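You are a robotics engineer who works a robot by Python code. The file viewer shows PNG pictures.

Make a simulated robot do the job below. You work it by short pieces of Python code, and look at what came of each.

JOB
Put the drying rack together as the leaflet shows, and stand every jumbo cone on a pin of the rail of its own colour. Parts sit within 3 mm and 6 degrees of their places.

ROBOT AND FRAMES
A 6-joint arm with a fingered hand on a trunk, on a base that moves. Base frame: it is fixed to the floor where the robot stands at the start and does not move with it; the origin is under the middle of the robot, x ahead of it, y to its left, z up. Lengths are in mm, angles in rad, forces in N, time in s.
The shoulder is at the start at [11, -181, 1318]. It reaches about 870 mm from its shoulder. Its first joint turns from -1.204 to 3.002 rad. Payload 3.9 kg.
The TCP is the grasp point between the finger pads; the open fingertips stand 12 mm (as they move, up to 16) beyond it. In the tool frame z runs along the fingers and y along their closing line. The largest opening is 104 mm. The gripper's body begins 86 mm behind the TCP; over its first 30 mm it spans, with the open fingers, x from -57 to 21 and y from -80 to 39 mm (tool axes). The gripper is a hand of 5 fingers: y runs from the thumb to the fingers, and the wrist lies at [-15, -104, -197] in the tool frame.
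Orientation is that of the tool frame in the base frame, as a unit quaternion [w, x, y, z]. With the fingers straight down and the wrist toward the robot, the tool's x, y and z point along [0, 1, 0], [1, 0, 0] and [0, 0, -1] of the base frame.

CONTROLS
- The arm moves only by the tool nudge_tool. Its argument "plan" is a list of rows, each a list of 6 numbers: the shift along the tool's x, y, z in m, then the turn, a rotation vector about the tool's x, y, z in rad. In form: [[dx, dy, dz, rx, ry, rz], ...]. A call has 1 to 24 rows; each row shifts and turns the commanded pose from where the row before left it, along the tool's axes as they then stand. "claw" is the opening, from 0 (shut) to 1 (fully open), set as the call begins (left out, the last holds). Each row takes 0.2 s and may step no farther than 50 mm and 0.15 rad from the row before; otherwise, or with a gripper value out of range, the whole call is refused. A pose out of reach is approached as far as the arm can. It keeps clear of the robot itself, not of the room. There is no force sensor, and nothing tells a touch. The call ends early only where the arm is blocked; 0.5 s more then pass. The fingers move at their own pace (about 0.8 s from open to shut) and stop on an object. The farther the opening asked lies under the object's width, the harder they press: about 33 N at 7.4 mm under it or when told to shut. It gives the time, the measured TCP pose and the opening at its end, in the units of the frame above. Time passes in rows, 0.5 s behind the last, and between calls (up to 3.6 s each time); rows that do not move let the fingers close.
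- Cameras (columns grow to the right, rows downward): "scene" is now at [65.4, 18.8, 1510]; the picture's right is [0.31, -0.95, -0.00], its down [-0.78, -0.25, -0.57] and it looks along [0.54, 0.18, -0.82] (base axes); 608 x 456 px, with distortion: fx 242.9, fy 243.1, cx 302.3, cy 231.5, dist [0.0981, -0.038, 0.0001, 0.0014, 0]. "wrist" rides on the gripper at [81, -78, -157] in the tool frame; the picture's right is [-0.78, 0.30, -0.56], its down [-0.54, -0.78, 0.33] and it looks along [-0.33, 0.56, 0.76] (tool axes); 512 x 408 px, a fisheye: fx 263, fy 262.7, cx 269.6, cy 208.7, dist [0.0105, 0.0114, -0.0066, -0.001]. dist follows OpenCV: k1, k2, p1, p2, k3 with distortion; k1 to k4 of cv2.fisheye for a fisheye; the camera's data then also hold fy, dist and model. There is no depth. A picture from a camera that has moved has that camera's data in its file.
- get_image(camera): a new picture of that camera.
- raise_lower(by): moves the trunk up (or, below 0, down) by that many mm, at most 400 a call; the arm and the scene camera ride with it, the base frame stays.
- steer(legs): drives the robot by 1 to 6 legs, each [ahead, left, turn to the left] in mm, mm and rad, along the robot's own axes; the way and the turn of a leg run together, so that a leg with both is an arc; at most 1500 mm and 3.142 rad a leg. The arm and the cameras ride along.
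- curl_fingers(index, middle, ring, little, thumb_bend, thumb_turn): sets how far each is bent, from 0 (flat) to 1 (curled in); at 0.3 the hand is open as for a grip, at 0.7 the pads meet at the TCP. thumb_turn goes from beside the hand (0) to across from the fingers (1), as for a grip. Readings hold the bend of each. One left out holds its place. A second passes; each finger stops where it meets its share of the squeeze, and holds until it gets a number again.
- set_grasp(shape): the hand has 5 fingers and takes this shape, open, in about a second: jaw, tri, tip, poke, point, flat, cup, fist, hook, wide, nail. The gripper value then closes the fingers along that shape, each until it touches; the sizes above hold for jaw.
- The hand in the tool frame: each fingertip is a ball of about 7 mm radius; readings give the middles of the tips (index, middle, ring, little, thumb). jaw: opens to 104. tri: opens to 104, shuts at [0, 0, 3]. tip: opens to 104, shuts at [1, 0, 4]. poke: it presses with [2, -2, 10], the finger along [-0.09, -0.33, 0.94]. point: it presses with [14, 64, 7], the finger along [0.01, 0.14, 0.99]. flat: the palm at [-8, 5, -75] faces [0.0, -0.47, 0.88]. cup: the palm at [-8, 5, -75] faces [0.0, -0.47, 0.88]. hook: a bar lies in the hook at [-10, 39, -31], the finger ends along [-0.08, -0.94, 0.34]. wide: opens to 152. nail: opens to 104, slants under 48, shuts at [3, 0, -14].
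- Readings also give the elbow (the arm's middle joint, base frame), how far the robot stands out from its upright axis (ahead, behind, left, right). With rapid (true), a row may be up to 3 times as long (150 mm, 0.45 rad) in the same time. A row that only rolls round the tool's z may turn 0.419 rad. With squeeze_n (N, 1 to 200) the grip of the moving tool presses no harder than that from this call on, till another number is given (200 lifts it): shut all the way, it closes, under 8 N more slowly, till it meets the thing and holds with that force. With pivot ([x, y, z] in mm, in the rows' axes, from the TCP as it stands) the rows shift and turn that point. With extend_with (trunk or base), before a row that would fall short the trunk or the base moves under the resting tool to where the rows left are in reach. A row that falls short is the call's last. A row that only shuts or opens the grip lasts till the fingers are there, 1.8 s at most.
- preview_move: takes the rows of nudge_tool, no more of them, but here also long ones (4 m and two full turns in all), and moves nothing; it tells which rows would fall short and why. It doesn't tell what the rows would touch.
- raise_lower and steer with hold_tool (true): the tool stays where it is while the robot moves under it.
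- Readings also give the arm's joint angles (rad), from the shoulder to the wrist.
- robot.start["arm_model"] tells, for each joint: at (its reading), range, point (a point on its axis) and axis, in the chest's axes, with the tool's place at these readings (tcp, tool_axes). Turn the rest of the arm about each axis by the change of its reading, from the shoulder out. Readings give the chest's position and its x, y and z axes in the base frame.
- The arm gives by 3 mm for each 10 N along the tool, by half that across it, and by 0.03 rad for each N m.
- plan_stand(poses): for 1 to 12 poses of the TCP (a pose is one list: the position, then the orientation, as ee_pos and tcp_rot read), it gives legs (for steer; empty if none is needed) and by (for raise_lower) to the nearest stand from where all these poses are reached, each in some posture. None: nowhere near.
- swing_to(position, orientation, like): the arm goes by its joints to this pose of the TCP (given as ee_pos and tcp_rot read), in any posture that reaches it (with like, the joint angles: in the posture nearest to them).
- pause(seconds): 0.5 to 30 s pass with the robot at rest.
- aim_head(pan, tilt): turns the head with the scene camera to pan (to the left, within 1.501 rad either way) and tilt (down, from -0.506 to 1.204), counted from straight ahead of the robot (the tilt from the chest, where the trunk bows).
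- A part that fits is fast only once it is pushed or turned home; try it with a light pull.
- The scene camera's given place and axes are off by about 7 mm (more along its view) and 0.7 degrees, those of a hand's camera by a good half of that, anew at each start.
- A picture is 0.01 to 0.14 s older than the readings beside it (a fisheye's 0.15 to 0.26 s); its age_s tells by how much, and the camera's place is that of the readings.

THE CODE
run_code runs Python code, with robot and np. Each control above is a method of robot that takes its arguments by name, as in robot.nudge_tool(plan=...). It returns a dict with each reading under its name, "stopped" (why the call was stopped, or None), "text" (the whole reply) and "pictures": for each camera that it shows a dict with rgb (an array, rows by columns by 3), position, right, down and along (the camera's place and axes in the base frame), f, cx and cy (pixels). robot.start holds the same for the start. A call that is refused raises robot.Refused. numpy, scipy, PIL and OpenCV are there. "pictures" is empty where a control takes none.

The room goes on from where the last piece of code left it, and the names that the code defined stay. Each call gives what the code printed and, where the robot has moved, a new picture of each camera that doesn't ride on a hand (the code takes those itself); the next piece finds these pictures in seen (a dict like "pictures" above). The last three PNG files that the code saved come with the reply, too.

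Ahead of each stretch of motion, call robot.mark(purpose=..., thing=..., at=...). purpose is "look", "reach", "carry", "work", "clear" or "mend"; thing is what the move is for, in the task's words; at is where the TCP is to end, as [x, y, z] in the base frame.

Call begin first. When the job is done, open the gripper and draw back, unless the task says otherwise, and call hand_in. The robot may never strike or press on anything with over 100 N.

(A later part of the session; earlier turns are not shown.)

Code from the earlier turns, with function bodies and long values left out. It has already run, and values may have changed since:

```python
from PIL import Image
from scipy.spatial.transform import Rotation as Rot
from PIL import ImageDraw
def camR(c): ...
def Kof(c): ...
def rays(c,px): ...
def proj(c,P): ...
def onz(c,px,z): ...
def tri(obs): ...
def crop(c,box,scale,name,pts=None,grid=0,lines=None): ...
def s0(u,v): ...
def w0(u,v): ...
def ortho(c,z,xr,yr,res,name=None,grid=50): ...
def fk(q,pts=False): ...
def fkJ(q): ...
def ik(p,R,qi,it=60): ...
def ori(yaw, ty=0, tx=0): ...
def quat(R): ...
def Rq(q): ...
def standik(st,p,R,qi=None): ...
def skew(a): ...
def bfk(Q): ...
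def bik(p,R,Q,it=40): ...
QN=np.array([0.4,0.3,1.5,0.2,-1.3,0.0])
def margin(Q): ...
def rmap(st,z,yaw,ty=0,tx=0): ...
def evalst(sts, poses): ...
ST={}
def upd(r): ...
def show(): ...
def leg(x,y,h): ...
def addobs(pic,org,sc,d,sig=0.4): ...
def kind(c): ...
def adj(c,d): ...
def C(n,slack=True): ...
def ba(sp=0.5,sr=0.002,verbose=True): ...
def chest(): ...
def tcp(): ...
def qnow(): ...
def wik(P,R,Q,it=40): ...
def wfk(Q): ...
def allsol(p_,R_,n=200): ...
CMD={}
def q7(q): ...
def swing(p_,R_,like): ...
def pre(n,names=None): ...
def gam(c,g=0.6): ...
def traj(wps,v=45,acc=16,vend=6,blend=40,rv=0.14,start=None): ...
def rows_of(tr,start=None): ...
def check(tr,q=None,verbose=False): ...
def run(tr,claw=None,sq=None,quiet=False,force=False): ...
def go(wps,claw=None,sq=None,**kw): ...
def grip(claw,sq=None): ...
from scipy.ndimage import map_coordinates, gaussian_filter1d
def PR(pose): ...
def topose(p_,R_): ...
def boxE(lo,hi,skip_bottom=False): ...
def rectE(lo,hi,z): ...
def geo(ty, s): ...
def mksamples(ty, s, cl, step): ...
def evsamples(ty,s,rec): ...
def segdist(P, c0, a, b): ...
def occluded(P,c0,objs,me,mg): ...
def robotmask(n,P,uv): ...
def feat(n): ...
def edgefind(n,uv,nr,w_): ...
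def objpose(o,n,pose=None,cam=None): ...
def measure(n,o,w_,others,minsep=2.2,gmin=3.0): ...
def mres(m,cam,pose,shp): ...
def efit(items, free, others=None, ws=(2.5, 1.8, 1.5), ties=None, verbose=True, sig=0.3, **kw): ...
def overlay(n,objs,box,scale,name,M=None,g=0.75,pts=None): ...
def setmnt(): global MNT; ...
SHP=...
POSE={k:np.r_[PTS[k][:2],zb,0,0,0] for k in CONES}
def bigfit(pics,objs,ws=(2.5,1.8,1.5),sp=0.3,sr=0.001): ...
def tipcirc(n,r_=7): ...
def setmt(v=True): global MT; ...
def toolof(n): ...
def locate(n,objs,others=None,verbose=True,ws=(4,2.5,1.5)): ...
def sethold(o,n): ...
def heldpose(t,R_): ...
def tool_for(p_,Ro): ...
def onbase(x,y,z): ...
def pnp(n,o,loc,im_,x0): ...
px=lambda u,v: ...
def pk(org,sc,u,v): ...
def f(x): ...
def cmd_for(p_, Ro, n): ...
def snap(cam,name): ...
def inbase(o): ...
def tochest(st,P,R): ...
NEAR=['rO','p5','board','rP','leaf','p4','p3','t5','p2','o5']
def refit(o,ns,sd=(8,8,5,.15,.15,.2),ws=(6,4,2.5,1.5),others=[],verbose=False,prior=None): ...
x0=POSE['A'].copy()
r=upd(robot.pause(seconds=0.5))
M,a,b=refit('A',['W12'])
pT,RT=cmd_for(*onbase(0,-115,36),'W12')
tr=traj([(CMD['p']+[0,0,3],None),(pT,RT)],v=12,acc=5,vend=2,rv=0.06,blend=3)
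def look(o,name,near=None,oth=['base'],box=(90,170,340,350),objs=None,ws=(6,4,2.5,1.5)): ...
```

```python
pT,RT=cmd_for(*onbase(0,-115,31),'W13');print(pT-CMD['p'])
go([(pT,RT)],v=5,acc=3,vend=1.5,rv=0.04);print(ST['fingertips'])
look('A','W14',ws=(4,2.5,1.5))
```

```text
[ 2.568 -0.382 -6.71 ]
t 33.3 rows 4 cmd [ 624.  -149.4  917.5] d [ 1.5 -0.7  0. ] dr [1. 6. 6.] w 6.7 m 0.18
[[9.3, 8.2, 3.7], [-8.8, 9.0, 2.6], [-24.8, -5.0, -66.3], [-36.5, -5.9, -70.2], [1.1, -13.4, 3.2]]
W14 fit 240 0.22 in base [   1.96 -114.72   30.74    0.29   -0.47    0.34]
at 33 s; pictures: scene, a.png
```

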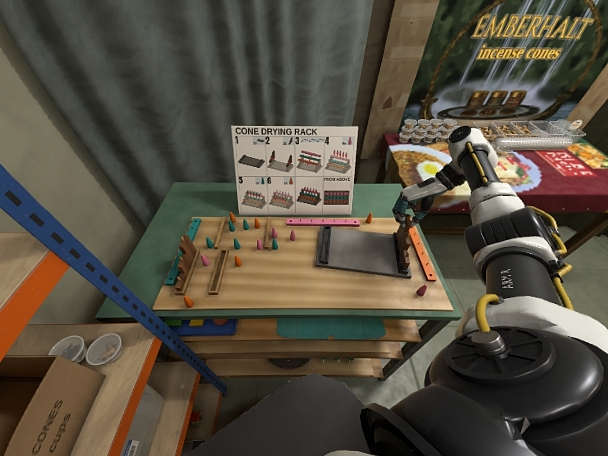

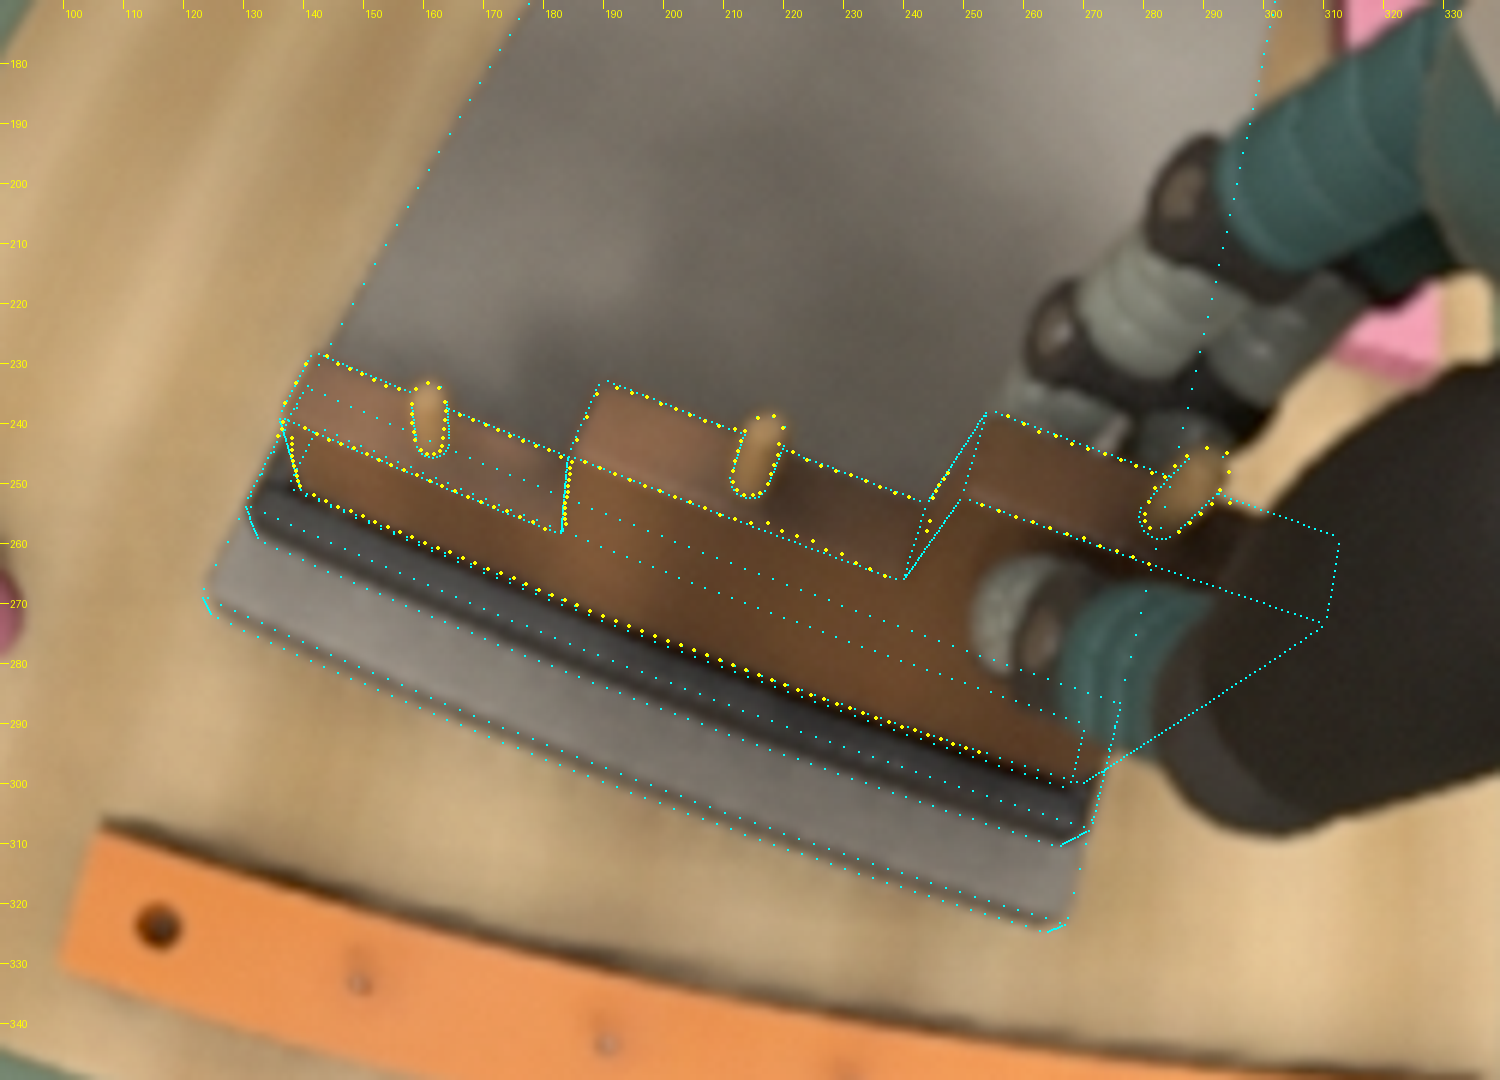

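```python
p1_,R1_=cmd_for(*onbase(0,-115,30),'W14')
go([(p1_,R1_),(p1_-[0,0,8],R1_)],v=2.5,acc=2,vend=2,rv=0.04,blend=0.5);print(ST['fingertips'])
look('A','W15',ws=(4,2.5,1.5))
```

```text
t 35.3 rows 5 cmd [ 622.6 -149.3  908.4] d [0.2 0.4 0.4] dr [-4. -0.  4.] w 6.5 m 0.18
[[9.3, 8.2, 3.7], [-8.8, 9.0, 2.6], [-24.8, -5.0, -66.3], [-36.5, -5.9, -70.2], [0.3, -12.7, 3.0]]
W15 fit 234 0.33 in base [   0.27 -113.87   21.28    1.58    0.14    0.96]
at 35 s; pictures: scene, a.png
```

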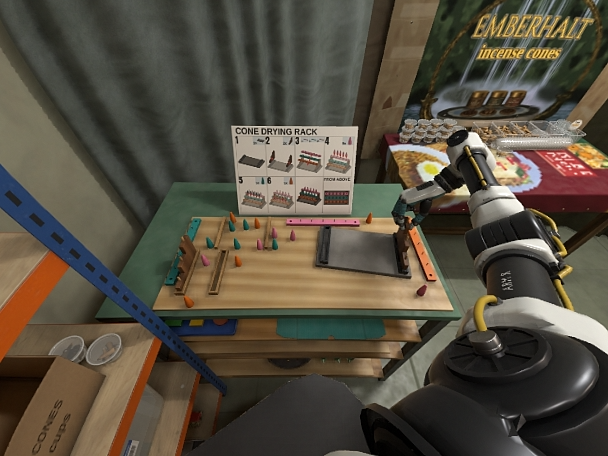

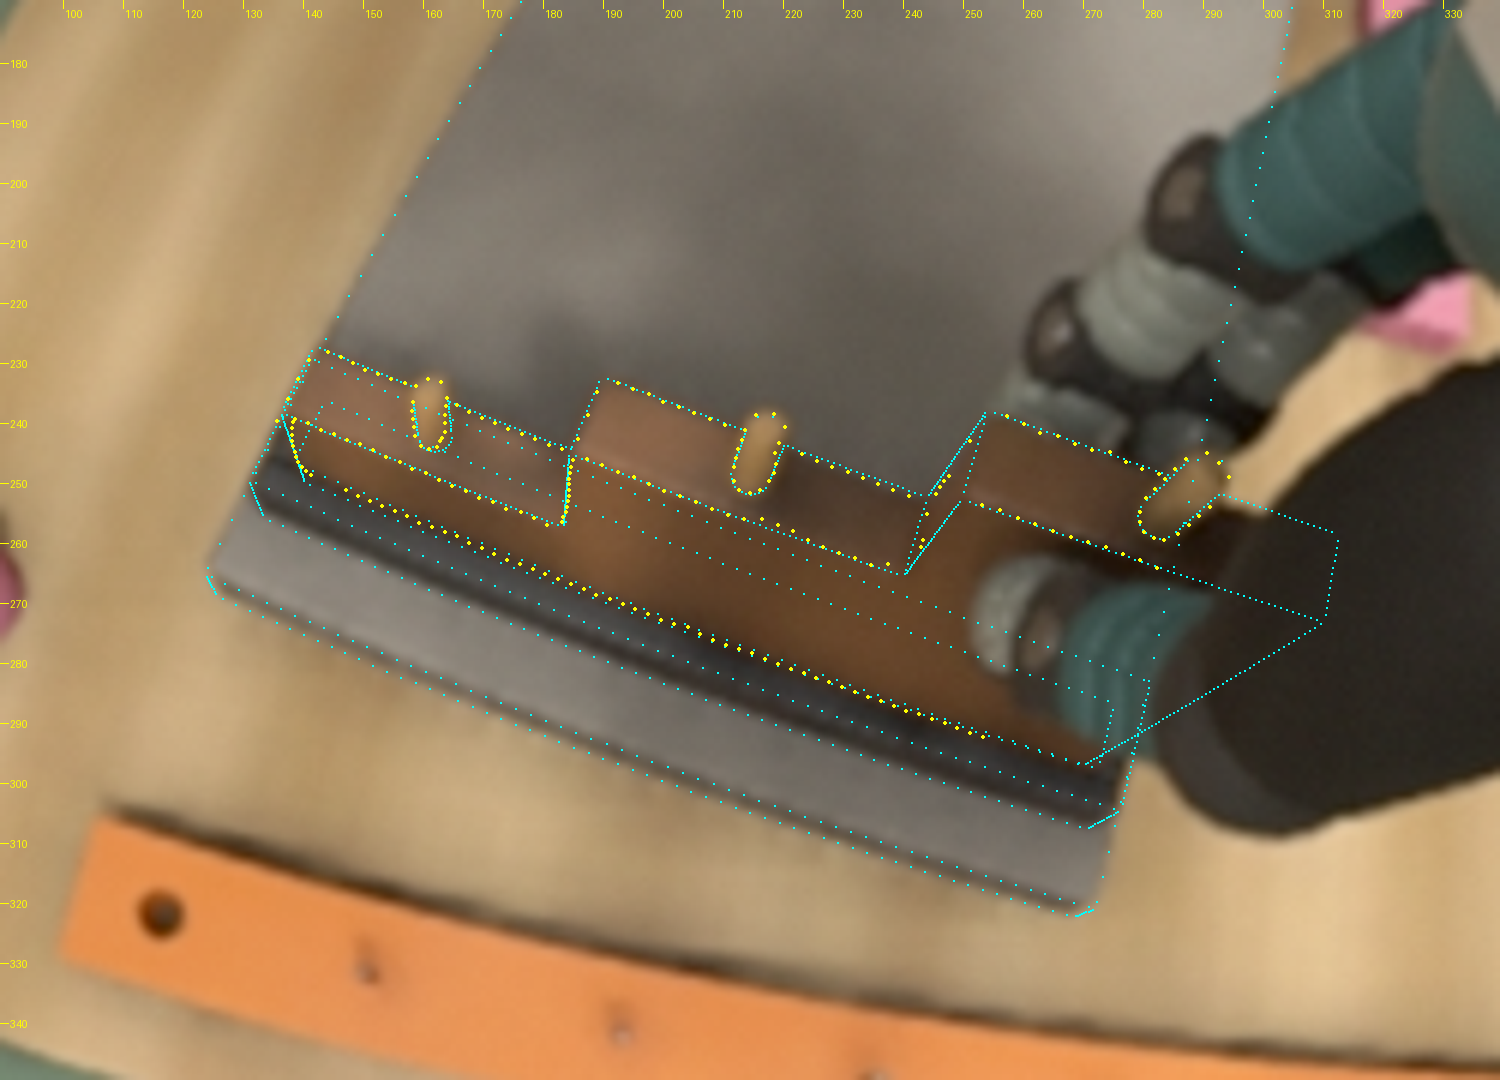

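```python
def look(o,name,near=None,oth=['base'],box=(90,170,340,350),objs=None,ws=(6,4,2.5,1.5),sd=(8,8,5,.15,.15,.2)):
    snap('wrist',name);POSE[o]=heldpose(*toolof(name));locate(name,near or NEAR,others=list(oth)+[o],verbose=False)
    POSE[o]=heldpose(*toolof(name));pr=inbase(o);M,a,b=refit(o,[name],ws=ws,others=list(oth),sd=sd);sethold(o,name);print(name,'fit',a,b,'in base',inbase(o),'moved in hand',(inbase(o)-pr).round(1))
    overlay(name,objs or [o,'base'],box,1500/(box[2]-box[0]),'a.png',M)
robot.mark(purpose='work',thing='first side',at=[float(v) for v in CMD['p']-[0,0,14]])
go([(CMD['p']-[0,0,14],None)],v=4,acc=3,vend=2);print(ST['fingertips'])
look('A','W16',ws=(4,2.5,1.5))
```

```text
t 36.5 rows 5 cmd [ 622.6 -149.3  894.4] d [ 0.7 -0.6  5.3] dr [-4. -4.  5.] w 7.1 m 0.18
[[9.3, 8.2, 3.7], [-8.8, 9.0, 2.6], [-24.8, -5.0, -66.3], [-36.5, -5.9, -70.2], [0.3, -12.7, 3.0]]
W16 fit 185 0.23 in base [   0.01 -115.36   15.6     0.41   -0.21    0.46] moved in hand [ 0.4 -1.6  2.  -1.2 -0.3 -0.5]
at 37 s; pictures: scene, a.png
```

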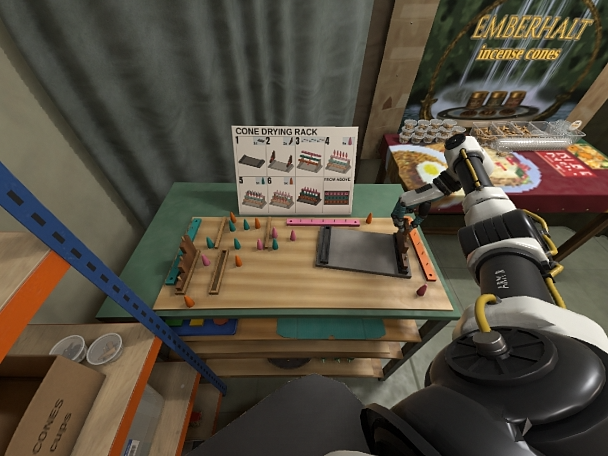

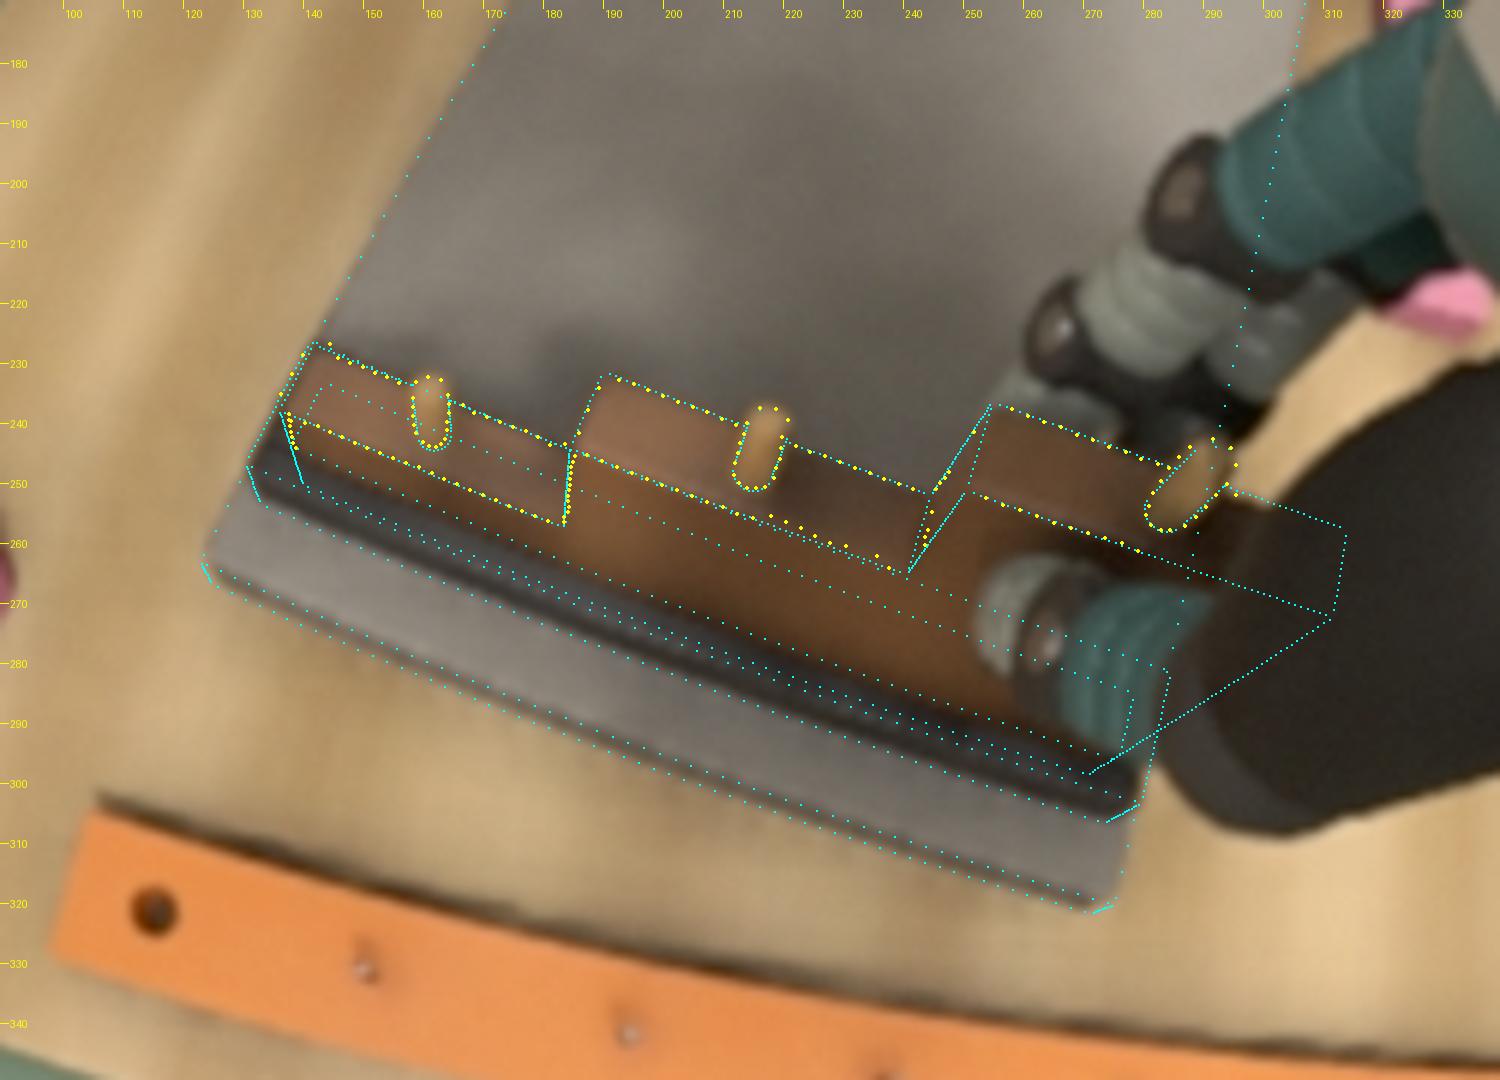

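```python
def profile(n,axis,rng,other,z):
    c=C(n);t,R_=PR(POSE['base']);ss=np.arange(rng[0],rng[1],0.25);out=0
    for o in other:
        L=np.c_[ss*0+o,ss,ss*0+z] if axis==1 else np.c_[ss,ss*0+o,ss*0+z]
        uv=proj(c,L@R_.T+t);out=out+map_coordinates(c['rgb'].astype(float).mean(2),[uv[:,1],uv[:,0]],order=3)
    cl=(c['position']-t)@R_;out=out/len(other);g=np.gradient(out,0.25)
    pk_=[i for i in range(1,len(g)-1) if abs(g[i])>abs(g[i-1]) and abs(g[i])>=abs(g[i+1]) and abs(g[i])>1.0]
    print(n,'cam',cl.round(1),[(float(ss[i]),round(g[i],1)) for i in pk_]);return ss,out
im=Image.new('RGB',(1400,900),'white');d=ImageDraw.Draw(im)
for k,(n,ax,rg,ot) in enumerate([('W6',1,(-145,-90),np.arange(-60,-20,1.)),('W2',1,(85,140),np.arange(-40,50,1.)),('W2',0,(40,95),np.arange(111,117,.5)),('W2',1,(-135,-80),np.arange(30,60,1.))]):
    ss,o=profile(n,ax,rg,ot,28.5);d.line([(25*(s_-ss[0]),220*(k+1)-1.5*v) for s_,v in zip(ss,o)],fill='black')
    for s_ in range(int(ss[0]),int(ss[-1]),5):d.text((25*(s_-ss[0]),220*(k+1)-10),str(s_),fill='red');d.line([(25*(s_-ss[0]),220*(k+1)-20),(25*(s_-ss[0]),220*(k+1)-12)],fill='red')
im.save('a.png')
```

```text
W6 cam [ -40.9 -192.8  286.6] [(-142.75, np.float64(21.2)), (-140.25, np.float64(-3.5)), (-137.75, np.float64(-1.8)), (-136.25, np.float64(-2.0)), (-134.5, np.float64(-2.3)), (-130.25, np.float64(-26.7)), (-127.75, np.float64(9.2)), (-125.5, np.float64(-2.8)), (-123.0, np.float64(-3.4)), (-121.0, np.float64(6.5)), (-118.0, np.float64(1.5)), (-114.75, np.float64(1.2)), (-112.0, np.float64(-18.2)), (-108.75, np.float64(15.7)), (-106.5, np.float64(-5.3)), (-102.5, np.float64(13.2)), (-97.5, np.float64(3.2)), (-94.5, np.float64(2.6)), (-91.0, np.float64(1.6))]
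W2 cam [-79.3  22.5 377.7] [(88.5, np.float64(-1.8)), (93.5, np.float64(-1.1)), (99.75, np.float64(-18.3)), (102.5, np.float64(4.0)), (104.5, np.float64(-4.2)), (109.0, np.float64(3.5)), (112.25, np.float64(3.6)), (118.0, np.float64(-12.1)), (121.0, np.float64(9.2)), (123.75, np.float64(-4.9)), (127.25, np.float64(9.4)), (135.5, np.float64(5.3)), (139.25, np.float64(6.6))]
W2 cam [-79.3  22.5 377.7] [(43.25, np.float64(-1.8)), (59.0, np.float64(-1.1)), (64.75, np.float64(-11.6)), (68.75, np.float64(7.7)), (75.25, np.float64(11.9)), (84.25, np.float64(-14.0)), (88.75, np.float64(25.4))]
W2 cam [-79.3  22.5 377.7] [(-126.25, np.float64(14.2)), (-125.5, np.float64(20.4)), (-124.25, np.float64(12.1)), (-122.0, np.float64(-16.0)), (-117.75, np.float64(7.8)), (-109.0, np.float64(21.7)), (-103.75, np.float64(-27.5)), (-99.25, np.float64(8.6)), (-93.25, np.float64(13.4)), (-80.75, np.float64(1.2))]
at 37 s; pictures: a.png
```

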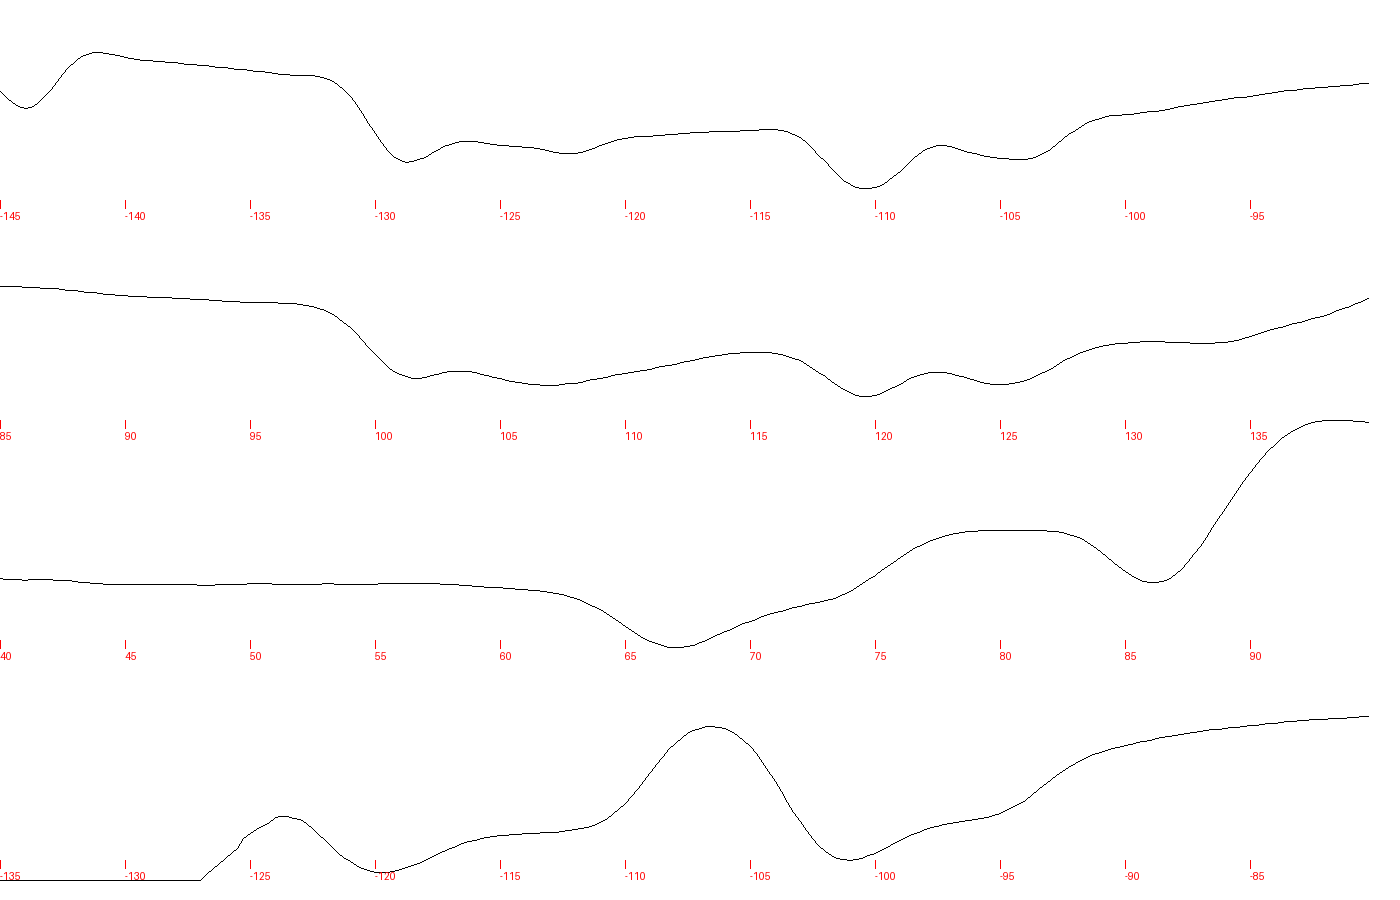

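```python
pA=CMD['p'].copy()
go([(pA-[0,0,4],None)],sq=25,v=1.5,acc=1.5,vend=1.5);print(ST['fingertips'])
look('A','W17',ws=(2.5,1.5))
z_rest=toolof('W17')[0][2];print(z_rest)
robot.mark(purpose='work',thing='first side',at=[float(pA[0]),float(pA[1]),float(z_rest+4)])
go([([pA[0],pA[1],z_rest+4.5],None)],sq=12,v=5,acc=4,vend=2);print(ST['fingertips'])
Image.open('a.png').save('b.png')
look('A','W18',ws=(2.5,1.5))
```

```text
t 37.5 rows 3 cmd [ 622.6 -149.3  890.4] d [-2.1 -1.   7.2] dr [-4. -2.  7.] w 7.8 m 0.18
[[1.8, 7.0, 3.9], [-12.9, 9.1, 4.0], [-24.8, -5.0, -66.3], [-36.5, -5.9, -70.2], [-2.1, -12.3, 2.3]]
W17 fit 172 0.23 in base [  -1.1  -113.94   13.86    0.26    1.16    0.86] moved in hand [ 0.1  2.   0.7 -0.1  1.4  0.3]
899.1456891740131
t 38.8 rows 4 cmd [ 622.6 -149.3  903.6] d [0.8 0.2 0.5] dr [-6.  0.  2.] w 6.2 m 0.16
[[8.9, 8.2, 3.7], [-9.0, 9.5, 3.8], [-24.8, -5.0, -66.3], [-36.5, -5.9, -70.2], [0.0, -12.7, 2.2]]
W18 fit 190 0.24 in base [   0.71 -115.17   20.24    0.2    -0.86    0.41] moved in hand [ 0.2 -2.1  1.4  0.1 -2.1 -0.3]
at 39 s; pictures: scene, b.png, a.png
```

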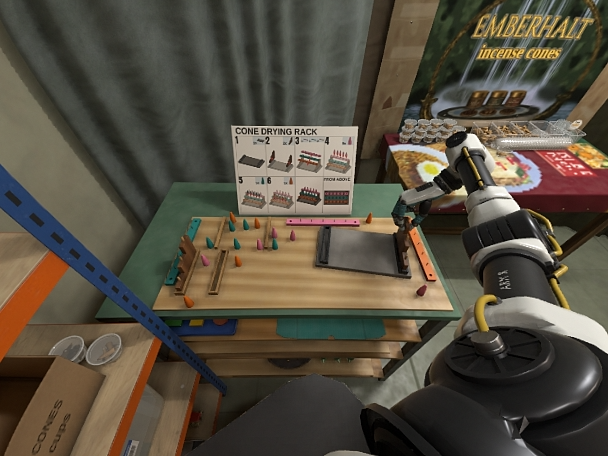

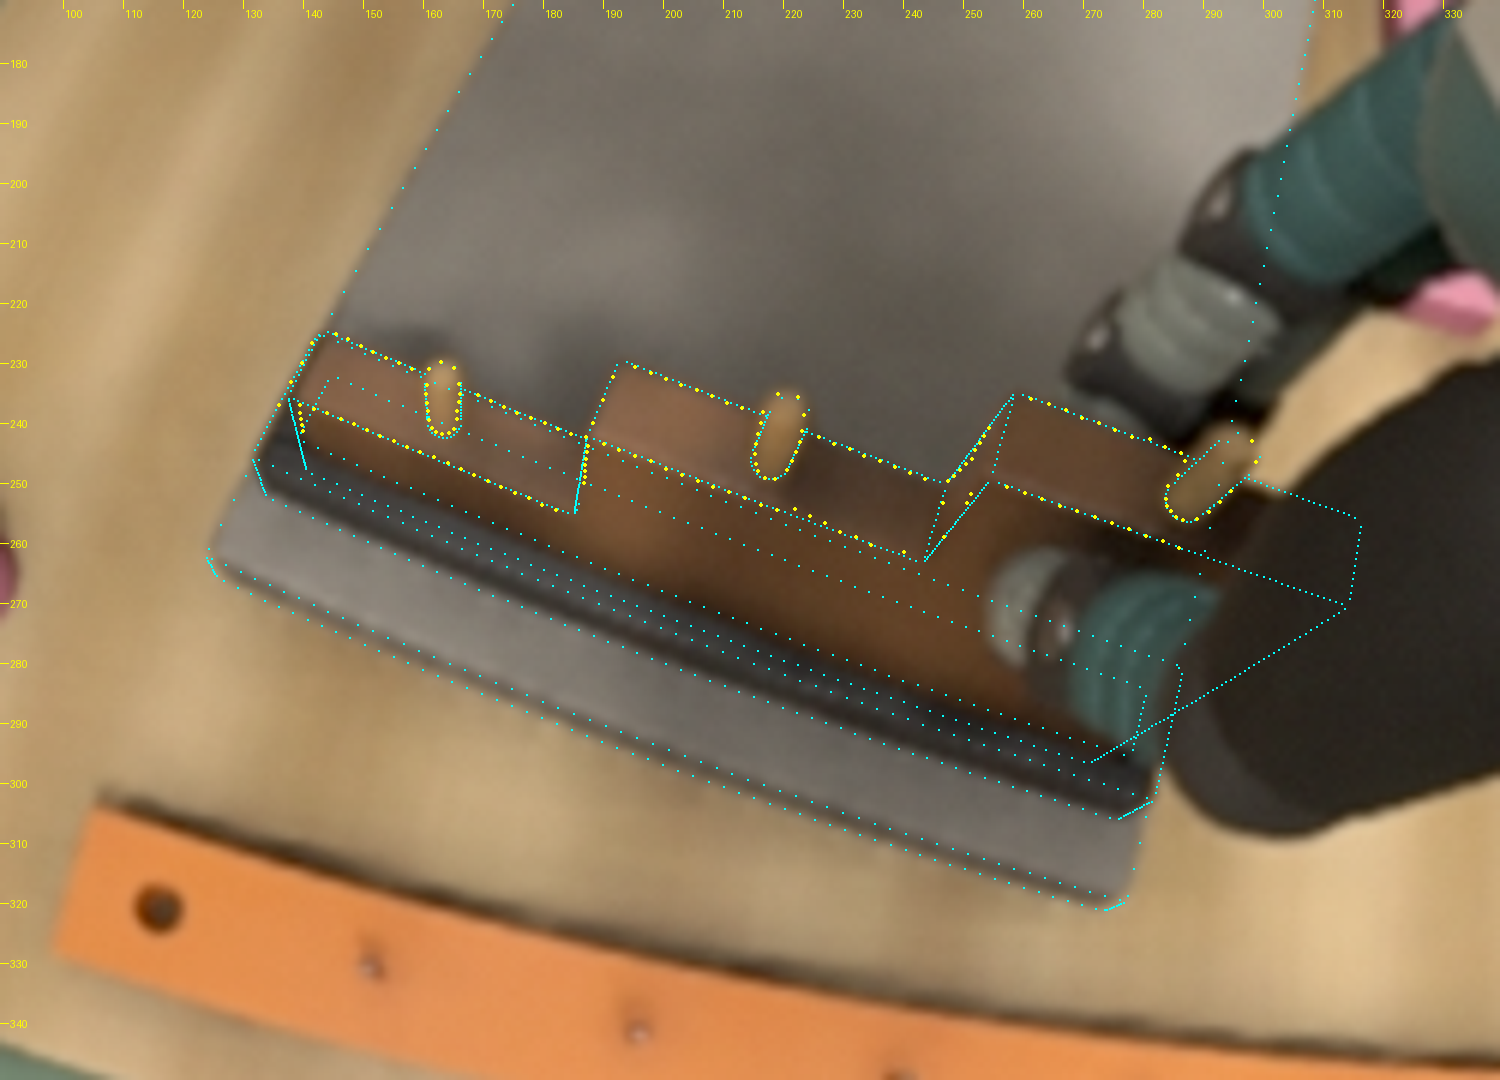

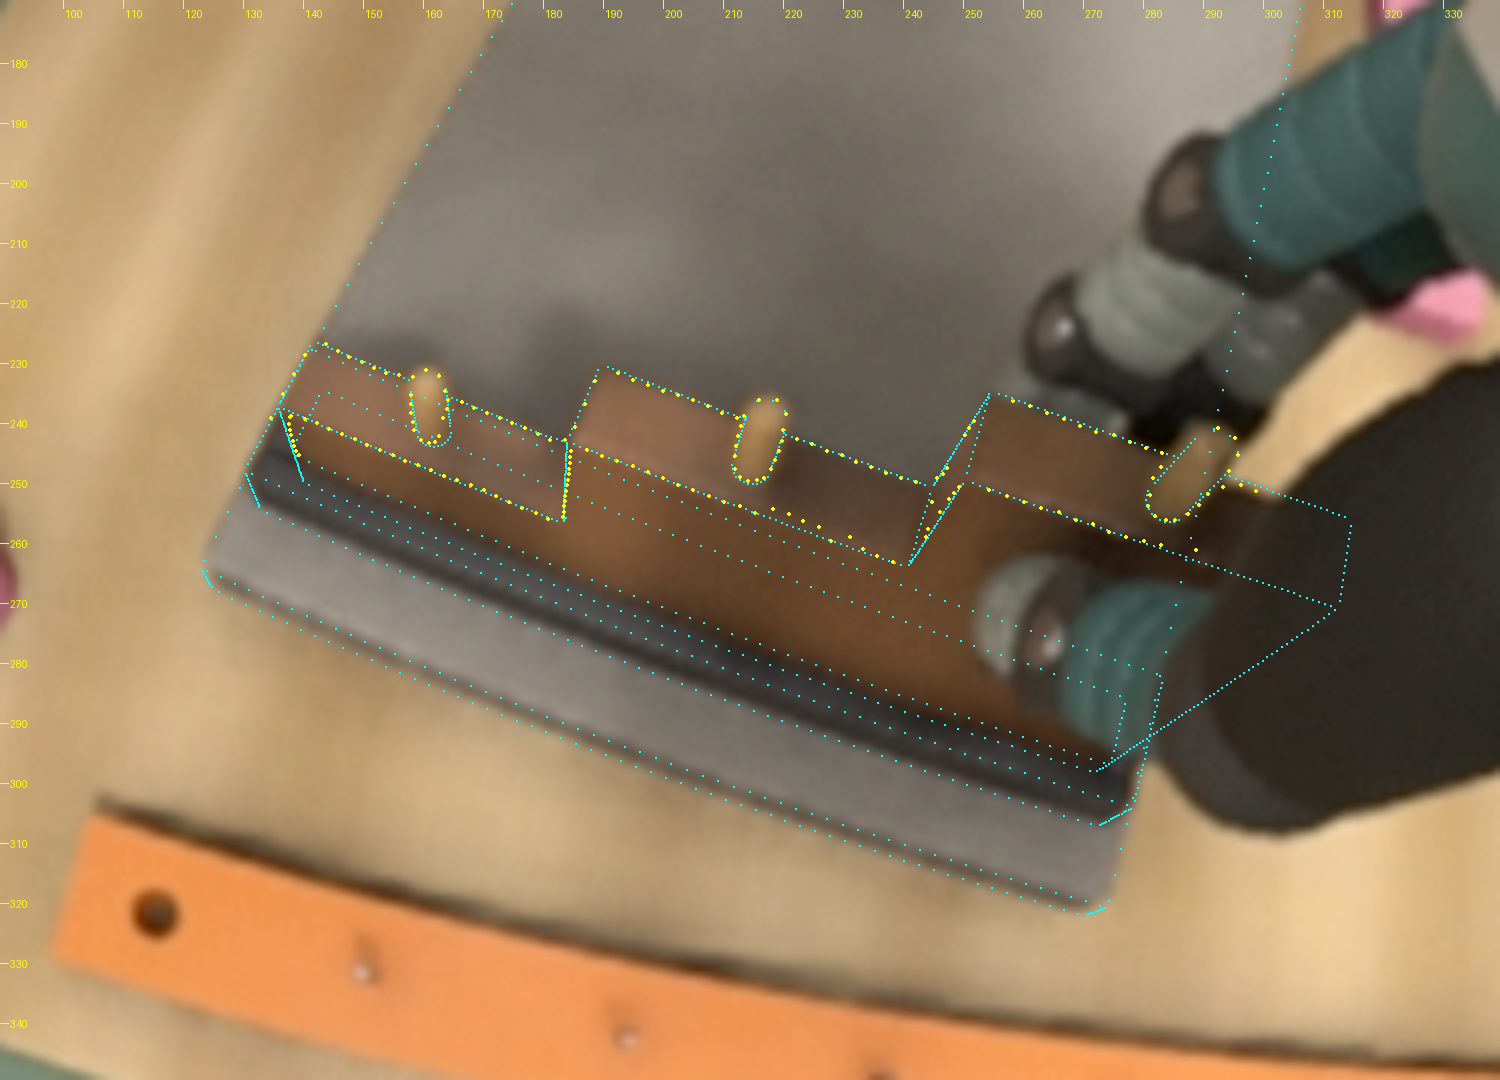

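```python
def eprof(n,a,b,nrm,w_=6):
    # mean profile across the 3D line a-b (base plate frame); offsets along nrm in mm
    c=C(n);t,R_=PR(POSE['base']);ss=np.arange(-w_,w_+.01,0.25);out=0
    for u in np.linspace(0,1,60):
        L=np.array(a)*(1-u)+np.array(b)*u+ss[:,None]*np.array(nrm);uv=proj(c,L@R_.T+t);out=out+map_coordinates(c['rgb'].astype(float).mean(2),[uv[:,1],uv[:,0]],order=3)/60
    g=np.gradient(out,0.25);cl=(c['position']-t)@R_
    pk_=[i for i in range(1,len(g)-1) if abs(g[i])>abs(g[i-1]) and abs(g[i])>=abs(g[i+1]) and abs(g[i])>2.0]
    print(n,'cam',cl.round(0),[(round(float(ss[i]+0.125*(g[i-1]-g[i+1])/(g[i-1]-2*g[i]+g[i+1])),2),round(float(g[i]),1)) for i in pk_])
print('far top edge at z=14, x offsets')
for n in('W0','W2','W6','S0','S2'):eprof(n,[80,-10,14],[80,60,14],[1,0,0],8)
print('near top edge at z=14')
for n in('W0','W1','W2','W6','S0','S2'):eprof(n,[-80,-30,14],[-80,60,14],[1,0,0],20)
print('near face, z offsets')
for n in('W0','W1','S0','S2'):eprof(n,[-80,-30,7],[-80,60,7],[0,0,1],16)
print('right top edge')
for n in('W0','W6','W11','W14','S0','S2'):eprof(n,[-60,-140,14],[0,-140,14],[0,1,0],8)
```

```text
far top edge at z=14, x offsets
W0 cam [-276. -156.  414.] [(-0.66, -2.6)]
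W2 cam [-79.  22. 378.] [(-1.38, -2.9)]
W6 cam [ -41. -193.  287.] [(-1.1, -5.9)]
S0 cam [-531.  -31.  690.] [(-1.07, -2.2), (6.65, 2.9)]
S2 cam [-526.  141.  631.] [(-1.11, -2.7), (6.2, 2.4)]
near top edge at z=14
W0 cam [-276. -156.  414.] [(-12.63, -8.7), (-5.87, -15.5), (0.24, 18.2)]
W1 cam [-295.  219.  335.] [(-14.38, -9.2), (-8.26, -16.2), (0.27, 15.9)]
W2 cam [-79.  22. 378.] [(-4.27, -14.0), (1.14, 12.5)]
W6 cam [ -41. -193.  287.] [(-9.44, -2.0), (-5.88, -2.2), (-3.37, -2.4), (-0.41, -6.6), (2.26, 2.7)]
S0 cam [-531.  -31.  690.] [(-17.29, -3.3), (-8.42, -19.6), (0.73, 17.6), (6.85, -2.4)]
S2 cam [-526.  141.  631.] [(-17.56, -5.5), (-9.65, -16.7), (1.09, 18.4), (6.91, -2.6)]
near face, z offsets
W0 cam [-276. -156.  414.] [(-5.27, -7.2), (7.53, 9.0)]
W1 cam [-295.  219.  335.] [(-15.85, -5.3), (-5.75, -9.9), (7.47, 10.7)]
S0 cam [-531.  -31.  690.] [(-5.85, -12.7), (8.14, 11.8)]
S2 cam [-526.  141.  631.] [(-6.6, -11.5), (8.55, 13.4)]
right top edge
W0 cam [-276. -156.  414.] [(-0.93, -7.6)]
W6 cam [ -41. -193.  287.] [(-6.53, -2.9), (-2.32, -15.8), (0.07, 17.9), (2.76, -2.5)]
W11 cam [   4. -215.  276.] [(-7.52, -2.0), (-3.09, -17.4), (-0.04, 11.5), (2.63, -3.6), (5.93, -2.6)]
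W14 cam [   1. -199.  280.] [(-2.58, -23.3), (-0.0, 18.7), (2.68, -3.4)]
S0 cam [-531.  -31.  690.] [(-0.09, -12.5), (4.89, 2.6)]
S2 cam [-526.  141.  631.] [(-4.5, 3.3), (-0.05, -13.2)]
at 39 s; pictures: none, as the robot has not moved
```

```python
SHP['base'][:]=[158.5,280,14.3,230,150.2,24,14.3,139.6,12.6]
robot.mark(purpose='work',thing='first side',at=[622.6,-149.3,896])
go([([622.4,-149.3,895.5],None)],v=4,acc=3,vend=2)
robot.mark(purpose='clear',thing='first side',at=[622,-149,960])
grip(0.40)
W19=snap('wrist','W19')
robot.mark(purpose='reach',thing='second side',at=[568,497,885])
tr=traj([([626,-151,945],None),([620,-90,985],ori(80)),([569,470,985],ori(90)),([568,497.3,945],ori(90))],v=48,acc=14,blend=40);print(check(tr),len(tr))
run(tr)
W20=snap('wrist','W20');S20=snap('scene','S20')
locate('W19',NEAR,others=['base','A'])
POSE['A']=topose(*onbase(0,-115,14.3))
print(refit('A',['W19'],sd=(2,2,2,.03,.03,.03),ws=(2.5,1.5),others=['base'])[1:],inbase('A'))
LEFT=['o1','o2','o3','o4','p1','p2','p3','t1','t2','t3','t4','t5','rT','board','leaf']
locate('W20',LEFT);setmt();print(toolof('W20')[0])
print(refit('B',['W20'],sd=(2,2,.01,.01,.001,.02),ws=(2.5,1.5),others=['hB'])[1:],POSE['B'])
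overlay('W20',['B']+LEFT,(70,130,340,370),5.5,'a.png');overlay('S20',['A','base','rO'],(300,190,450,300),8,'b.png')
```

```text
t 39.8 rows 3 cmd [ 622.4 -149.3  895.5] d [ 1.  -0.1  1.9] dr [-4. -2.  4.] w 6.3 m 0.18
t 41.3 w 41.7 tips [[9.2, 26.9, 4.0], [-9.0, 28.3, 4.2], [-24.7, -5.9, -57.6], [-36.7, -8.2, -64.5], [0.5, -28.7, 3.2]] d [-0.3 -0.4 -0.2]
{'margin': 0.0, 'err': 540.8, 'step': 0.48, 'elbowz': 1127, 'q': array([-1.07,  2.57,  1.39,  2.86, -0.65, -1.85])} 19
Traceback (most recent call last):
  File "code39", line 10, in <module>
    run(tr)
    ~~~^^^^
  File "code14", line 37, in run
    if ck['err']>3 and not force: raise Exception('unreachable '+str(ck))
                                  ^^^^^^^^^^^^^^^^^^^^^^^^^^^^^^^^^^^^^^^
Exception: unreachable {'margin': 0.0, 'err': 540.8, 'step': 0.48, 'elbowz': 1127, 'q': array([-1.07,  2.57,  1.39,  2.86, -0.65, -1.85])}
at 41 s; pictures: scene
```

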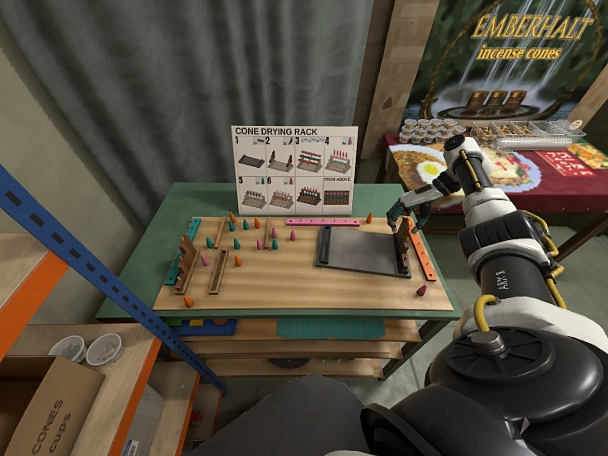

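```python
def sing(Q):
    Jm=bfk(np.array(Q,float).reshape(-1,6))[2];return np.sign(np.linalg.det(Jm))*np.linalg.svd(Jm,compute_uv=False)[:,-1]
def check(tr,q=None,verbose=False):
    q=qnow() if q is None else q;mm=9;me=0;md=0;ez=1e4;sg=np.sign(sing(QN)[0]);sm=1e4
    for p_,R_ in tr:
        Q,e=wik(p_,R_,q,20);md=max(md,np.abs(Q[0]-q).max());q=Q[0];mm=min(mm,margin(Q)[0]);me=max(me,e[0]);ez=min(ez,wfk(q)[2][0,2,2]);sm=min(sm,sg*sing(q)[0])
        if verbose:print(p_.round(),q.round(2),e.round(1),round(sg*sing(q)[0]))
    return dict(margin=round(float(mm),2),err=round(float(me),1),step=round(float(md),2),elbowz=round(float(ez)),sing=round(float(sm)),q=q.round(2))
print(qnow(),sing(qnow()),sing(QN))
check(tr[:9],verbose=True)
Rn=CMD['R']
tr=traj([([626,-148,948],None),([625,-40,965],ori(88,0,0)),([569,440,975],ori(90)),([568,497.3,945],ori(90))],v=48,acc=14,blend=40);print(check(tr,verbose=True),len(tr))
```

```text
[ 0.588  1.049  0.77   1.548 -1.806 -1.295] [-22.649] [-103.232]
[ 623. -150.  909.] [ 0.63  1.05  0.74  1.53 -1.83 -1.29] [0.] 21
[ 625. -149.  935.] [ 0.62  1.09  0.82  1.58 -1.85 -1.22] [0.] 24
[ 624. -131.  958.] [ 0.33  1.25  1.14  1.86 -1.63 -1.11] [0.] 31
[ 621. -102.  976.] [-0.15  1.62  1.4   2.29 -1.16 -1.2 ] [0.] 7
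[618. -64. 985.] [-0.34  1.84  1.53  2.49 -0.88 -1.24] [13.7] -9
[613. -17. 985.] [-0.37  1.9   1.63  2.54 -0.8  -1.21] [0.] -11
[609.  31. 985.] [-0.56  2.16  1.61  2.86 -0.67 -1.44] [23.7] -27
[605.  79. 985.] [-0.67  2.37  1.56  2.86 -0.66 -1.59] [110.3] -41
[600. 126. 985.] [-0.74  2.57  1.49  2.86 -0.69 -1.65] [173.6] -50
[ 623. -149.  909.] [ 0.63  1.05  0.75  1.53 -1.83 -1.29] [0.] 21
[ 625. -146.  935.] [ 0.6   1.09  0.84  1.6  -1.84 -1.21] [0.] 25
[ 626. -119.  953.] [ 0.41  1.18  1.11  1.78 -1.7  -1.12] [0.] 34
[625. -75. 959.] [ 0.24  1.26  1.38  1.86 -1.5  -1.07] [0.] 35
[623. -30. 964.] [ 0.19  1.27  1.57  1.81 -1.37 -1.01] [0.] 34
[618.  17. 966.] [ 0.28  1.14  1.67  1.66 -1.44 -0.87] [0.] 43
[613.  64. 967.] [ 0.36  0.98  1.73  1.51 -1.53 -0.76] [0.] 54
[607. 112. 968.] [ 0.44  0.81  1.77  1.35 -1.64 -0.69] [0.] 64
[602. 160. 969.] [ 0.52  0.63  1.79  1.19 -1.74 -0.65] [0.] 74
[596. 207. 970.] [ 0.58  0.45  1.77  1.02 -1.83 -0.65] [0.] 82
[591. 255. 971.] [ 0.64  0.28  1.73  0.86 -1.88 -0.67] [0.] 88
[585. 302. 972.] [ 0.7   0.13  1.66  0.7  -1.89 -0.7 ] [0.] 94
[580. 350. 973.] [ 0.76 -0.    1.57  0.56 -1.87 -0.74] [0.] 102
[574. 397. 974.] [ 0.81 -0.11  1.45  0.45 -1.81 -0.76] [0.] 106
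[570. 444. 970.] [ 0.87 -0.2   1.3   0.37 -1.72 -0.77] [0.] 97
[568. 474. 957.] [ 0.91 -0.24  1.17  0.33 -1.62 -0.79] [0.] 87
[568. 492. 948.] [ 0.94 -0.26  1.07  0.31 -1.56 -0.79] [0.] 79
[568. 497. 945.] [ 0.95 -0.27  1.04  0.31 -1.54 -0.79] [0.] 77
{'margin': 0.12, 'err': 0.0, 'step': 0.27, 'elbowz': 1003, 'sing': 21, 'q': array([ 0.95, -0.27,  1.04,  0.31, -1.54, -0.79])} 18
at 41 s; pictures: none, as the robot has not moved
```

```python
tr=traj([([628,-149,966],None),([632,-40,968],ori(90,0,0)),([569,440,975],ori(90)),([568,497.3,945],ori(90))],v=48,acc=14,blend=18);ck=check(tr);print(ck,len(tr),[p_.round() for p_,_ in tr[:5]])
assert ck['sing']>15
run(tr)
W20=snap('wrist','W20');S20=snap('scene','S20');show()
locate('W19',NEAR,others=['base','A'])
POSE['A']=topose(*onbase(0,-115,14.3))
print(refit('A',['W19'],sd=(2,2,2,.03,.03,.03),ws=(2.5,1.5),others=['base'])[1:],inbase('A'))
LEFT=['o1','o2','o3','o4','p1','p2','p3','t1','t2','t3','t4','t5','rT','board','leaf']
locate('W20',LEFT);setmt();print(toolof('W20')[0])
print(refit('B',['W20'],sd=(2,2,.01,.01,.001,.02),ws=(2.5,1.5),others=['hB'])[1:],POSE['B'])
overlay('W20',['B']+LEFT,(70,130,340,370),5.5,'a.png');overlay('S20',['A','base','rO'],(300,190,450,300),8,'b.png')
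```

```text
{'margin': 0.12, 'err': 0.0, 'step': 0.27, 'elbowz': 1005, 'sing': 21, 'q': array([ 0.95, -0.27,  1.04,  0.31, -1.54, -0.79])} 19 [array([ 623., -149.,  909.]), array([ 626., -149.,  936.]), array([ 628., -139.,  965.]), array([630., -99., 967.]), array([631., -58., 968.])]
t 46.3 rows 19 cmd [568.  497.3 945. ] d [ 1.  -0.1 -2. ] dr [-4.  2.  0.] w 41.7 m 0.12
t 46.3 tcp [569.0, 497.2, 943.0] q [-0.001, 0.0, 1.0, -0.002] w 41.7 base [21.6, 177.5, 0.539] chest [3.7, 163.9, 1246.6] J [ 0.944 -0.269  1.058  0.305 -1.546 -0.794]
('slk', 'W19') [-1.6 -0.7 -0.4 -0.8  0.4  1.3] +- [0.3 0.2 0.1 0.5 0.7 0.4]
W19 724 med 0.19; 
(194, 0.24) [  -0.5  -115.07   14.7     0.32    0.21    0.54]
('slk', 'W20') [ 0.1 -0.9 -1.5 -2.3 -0.7 -3.1] +- [0.4 0.4 0.2 1.3 1.2 0.7]
W20 412 med 0.18; 
MT [  84.01  -79.31 -160.07] [1.04 0.9  1.04] [1.9 1.8 1.8] 20
[568.929 497.31  942.753]
(177, 0.37) [530.54  496.198 811.216   0.006  -0.      0.002]
at 46 s; pictures: scene, a.png, b.png
```

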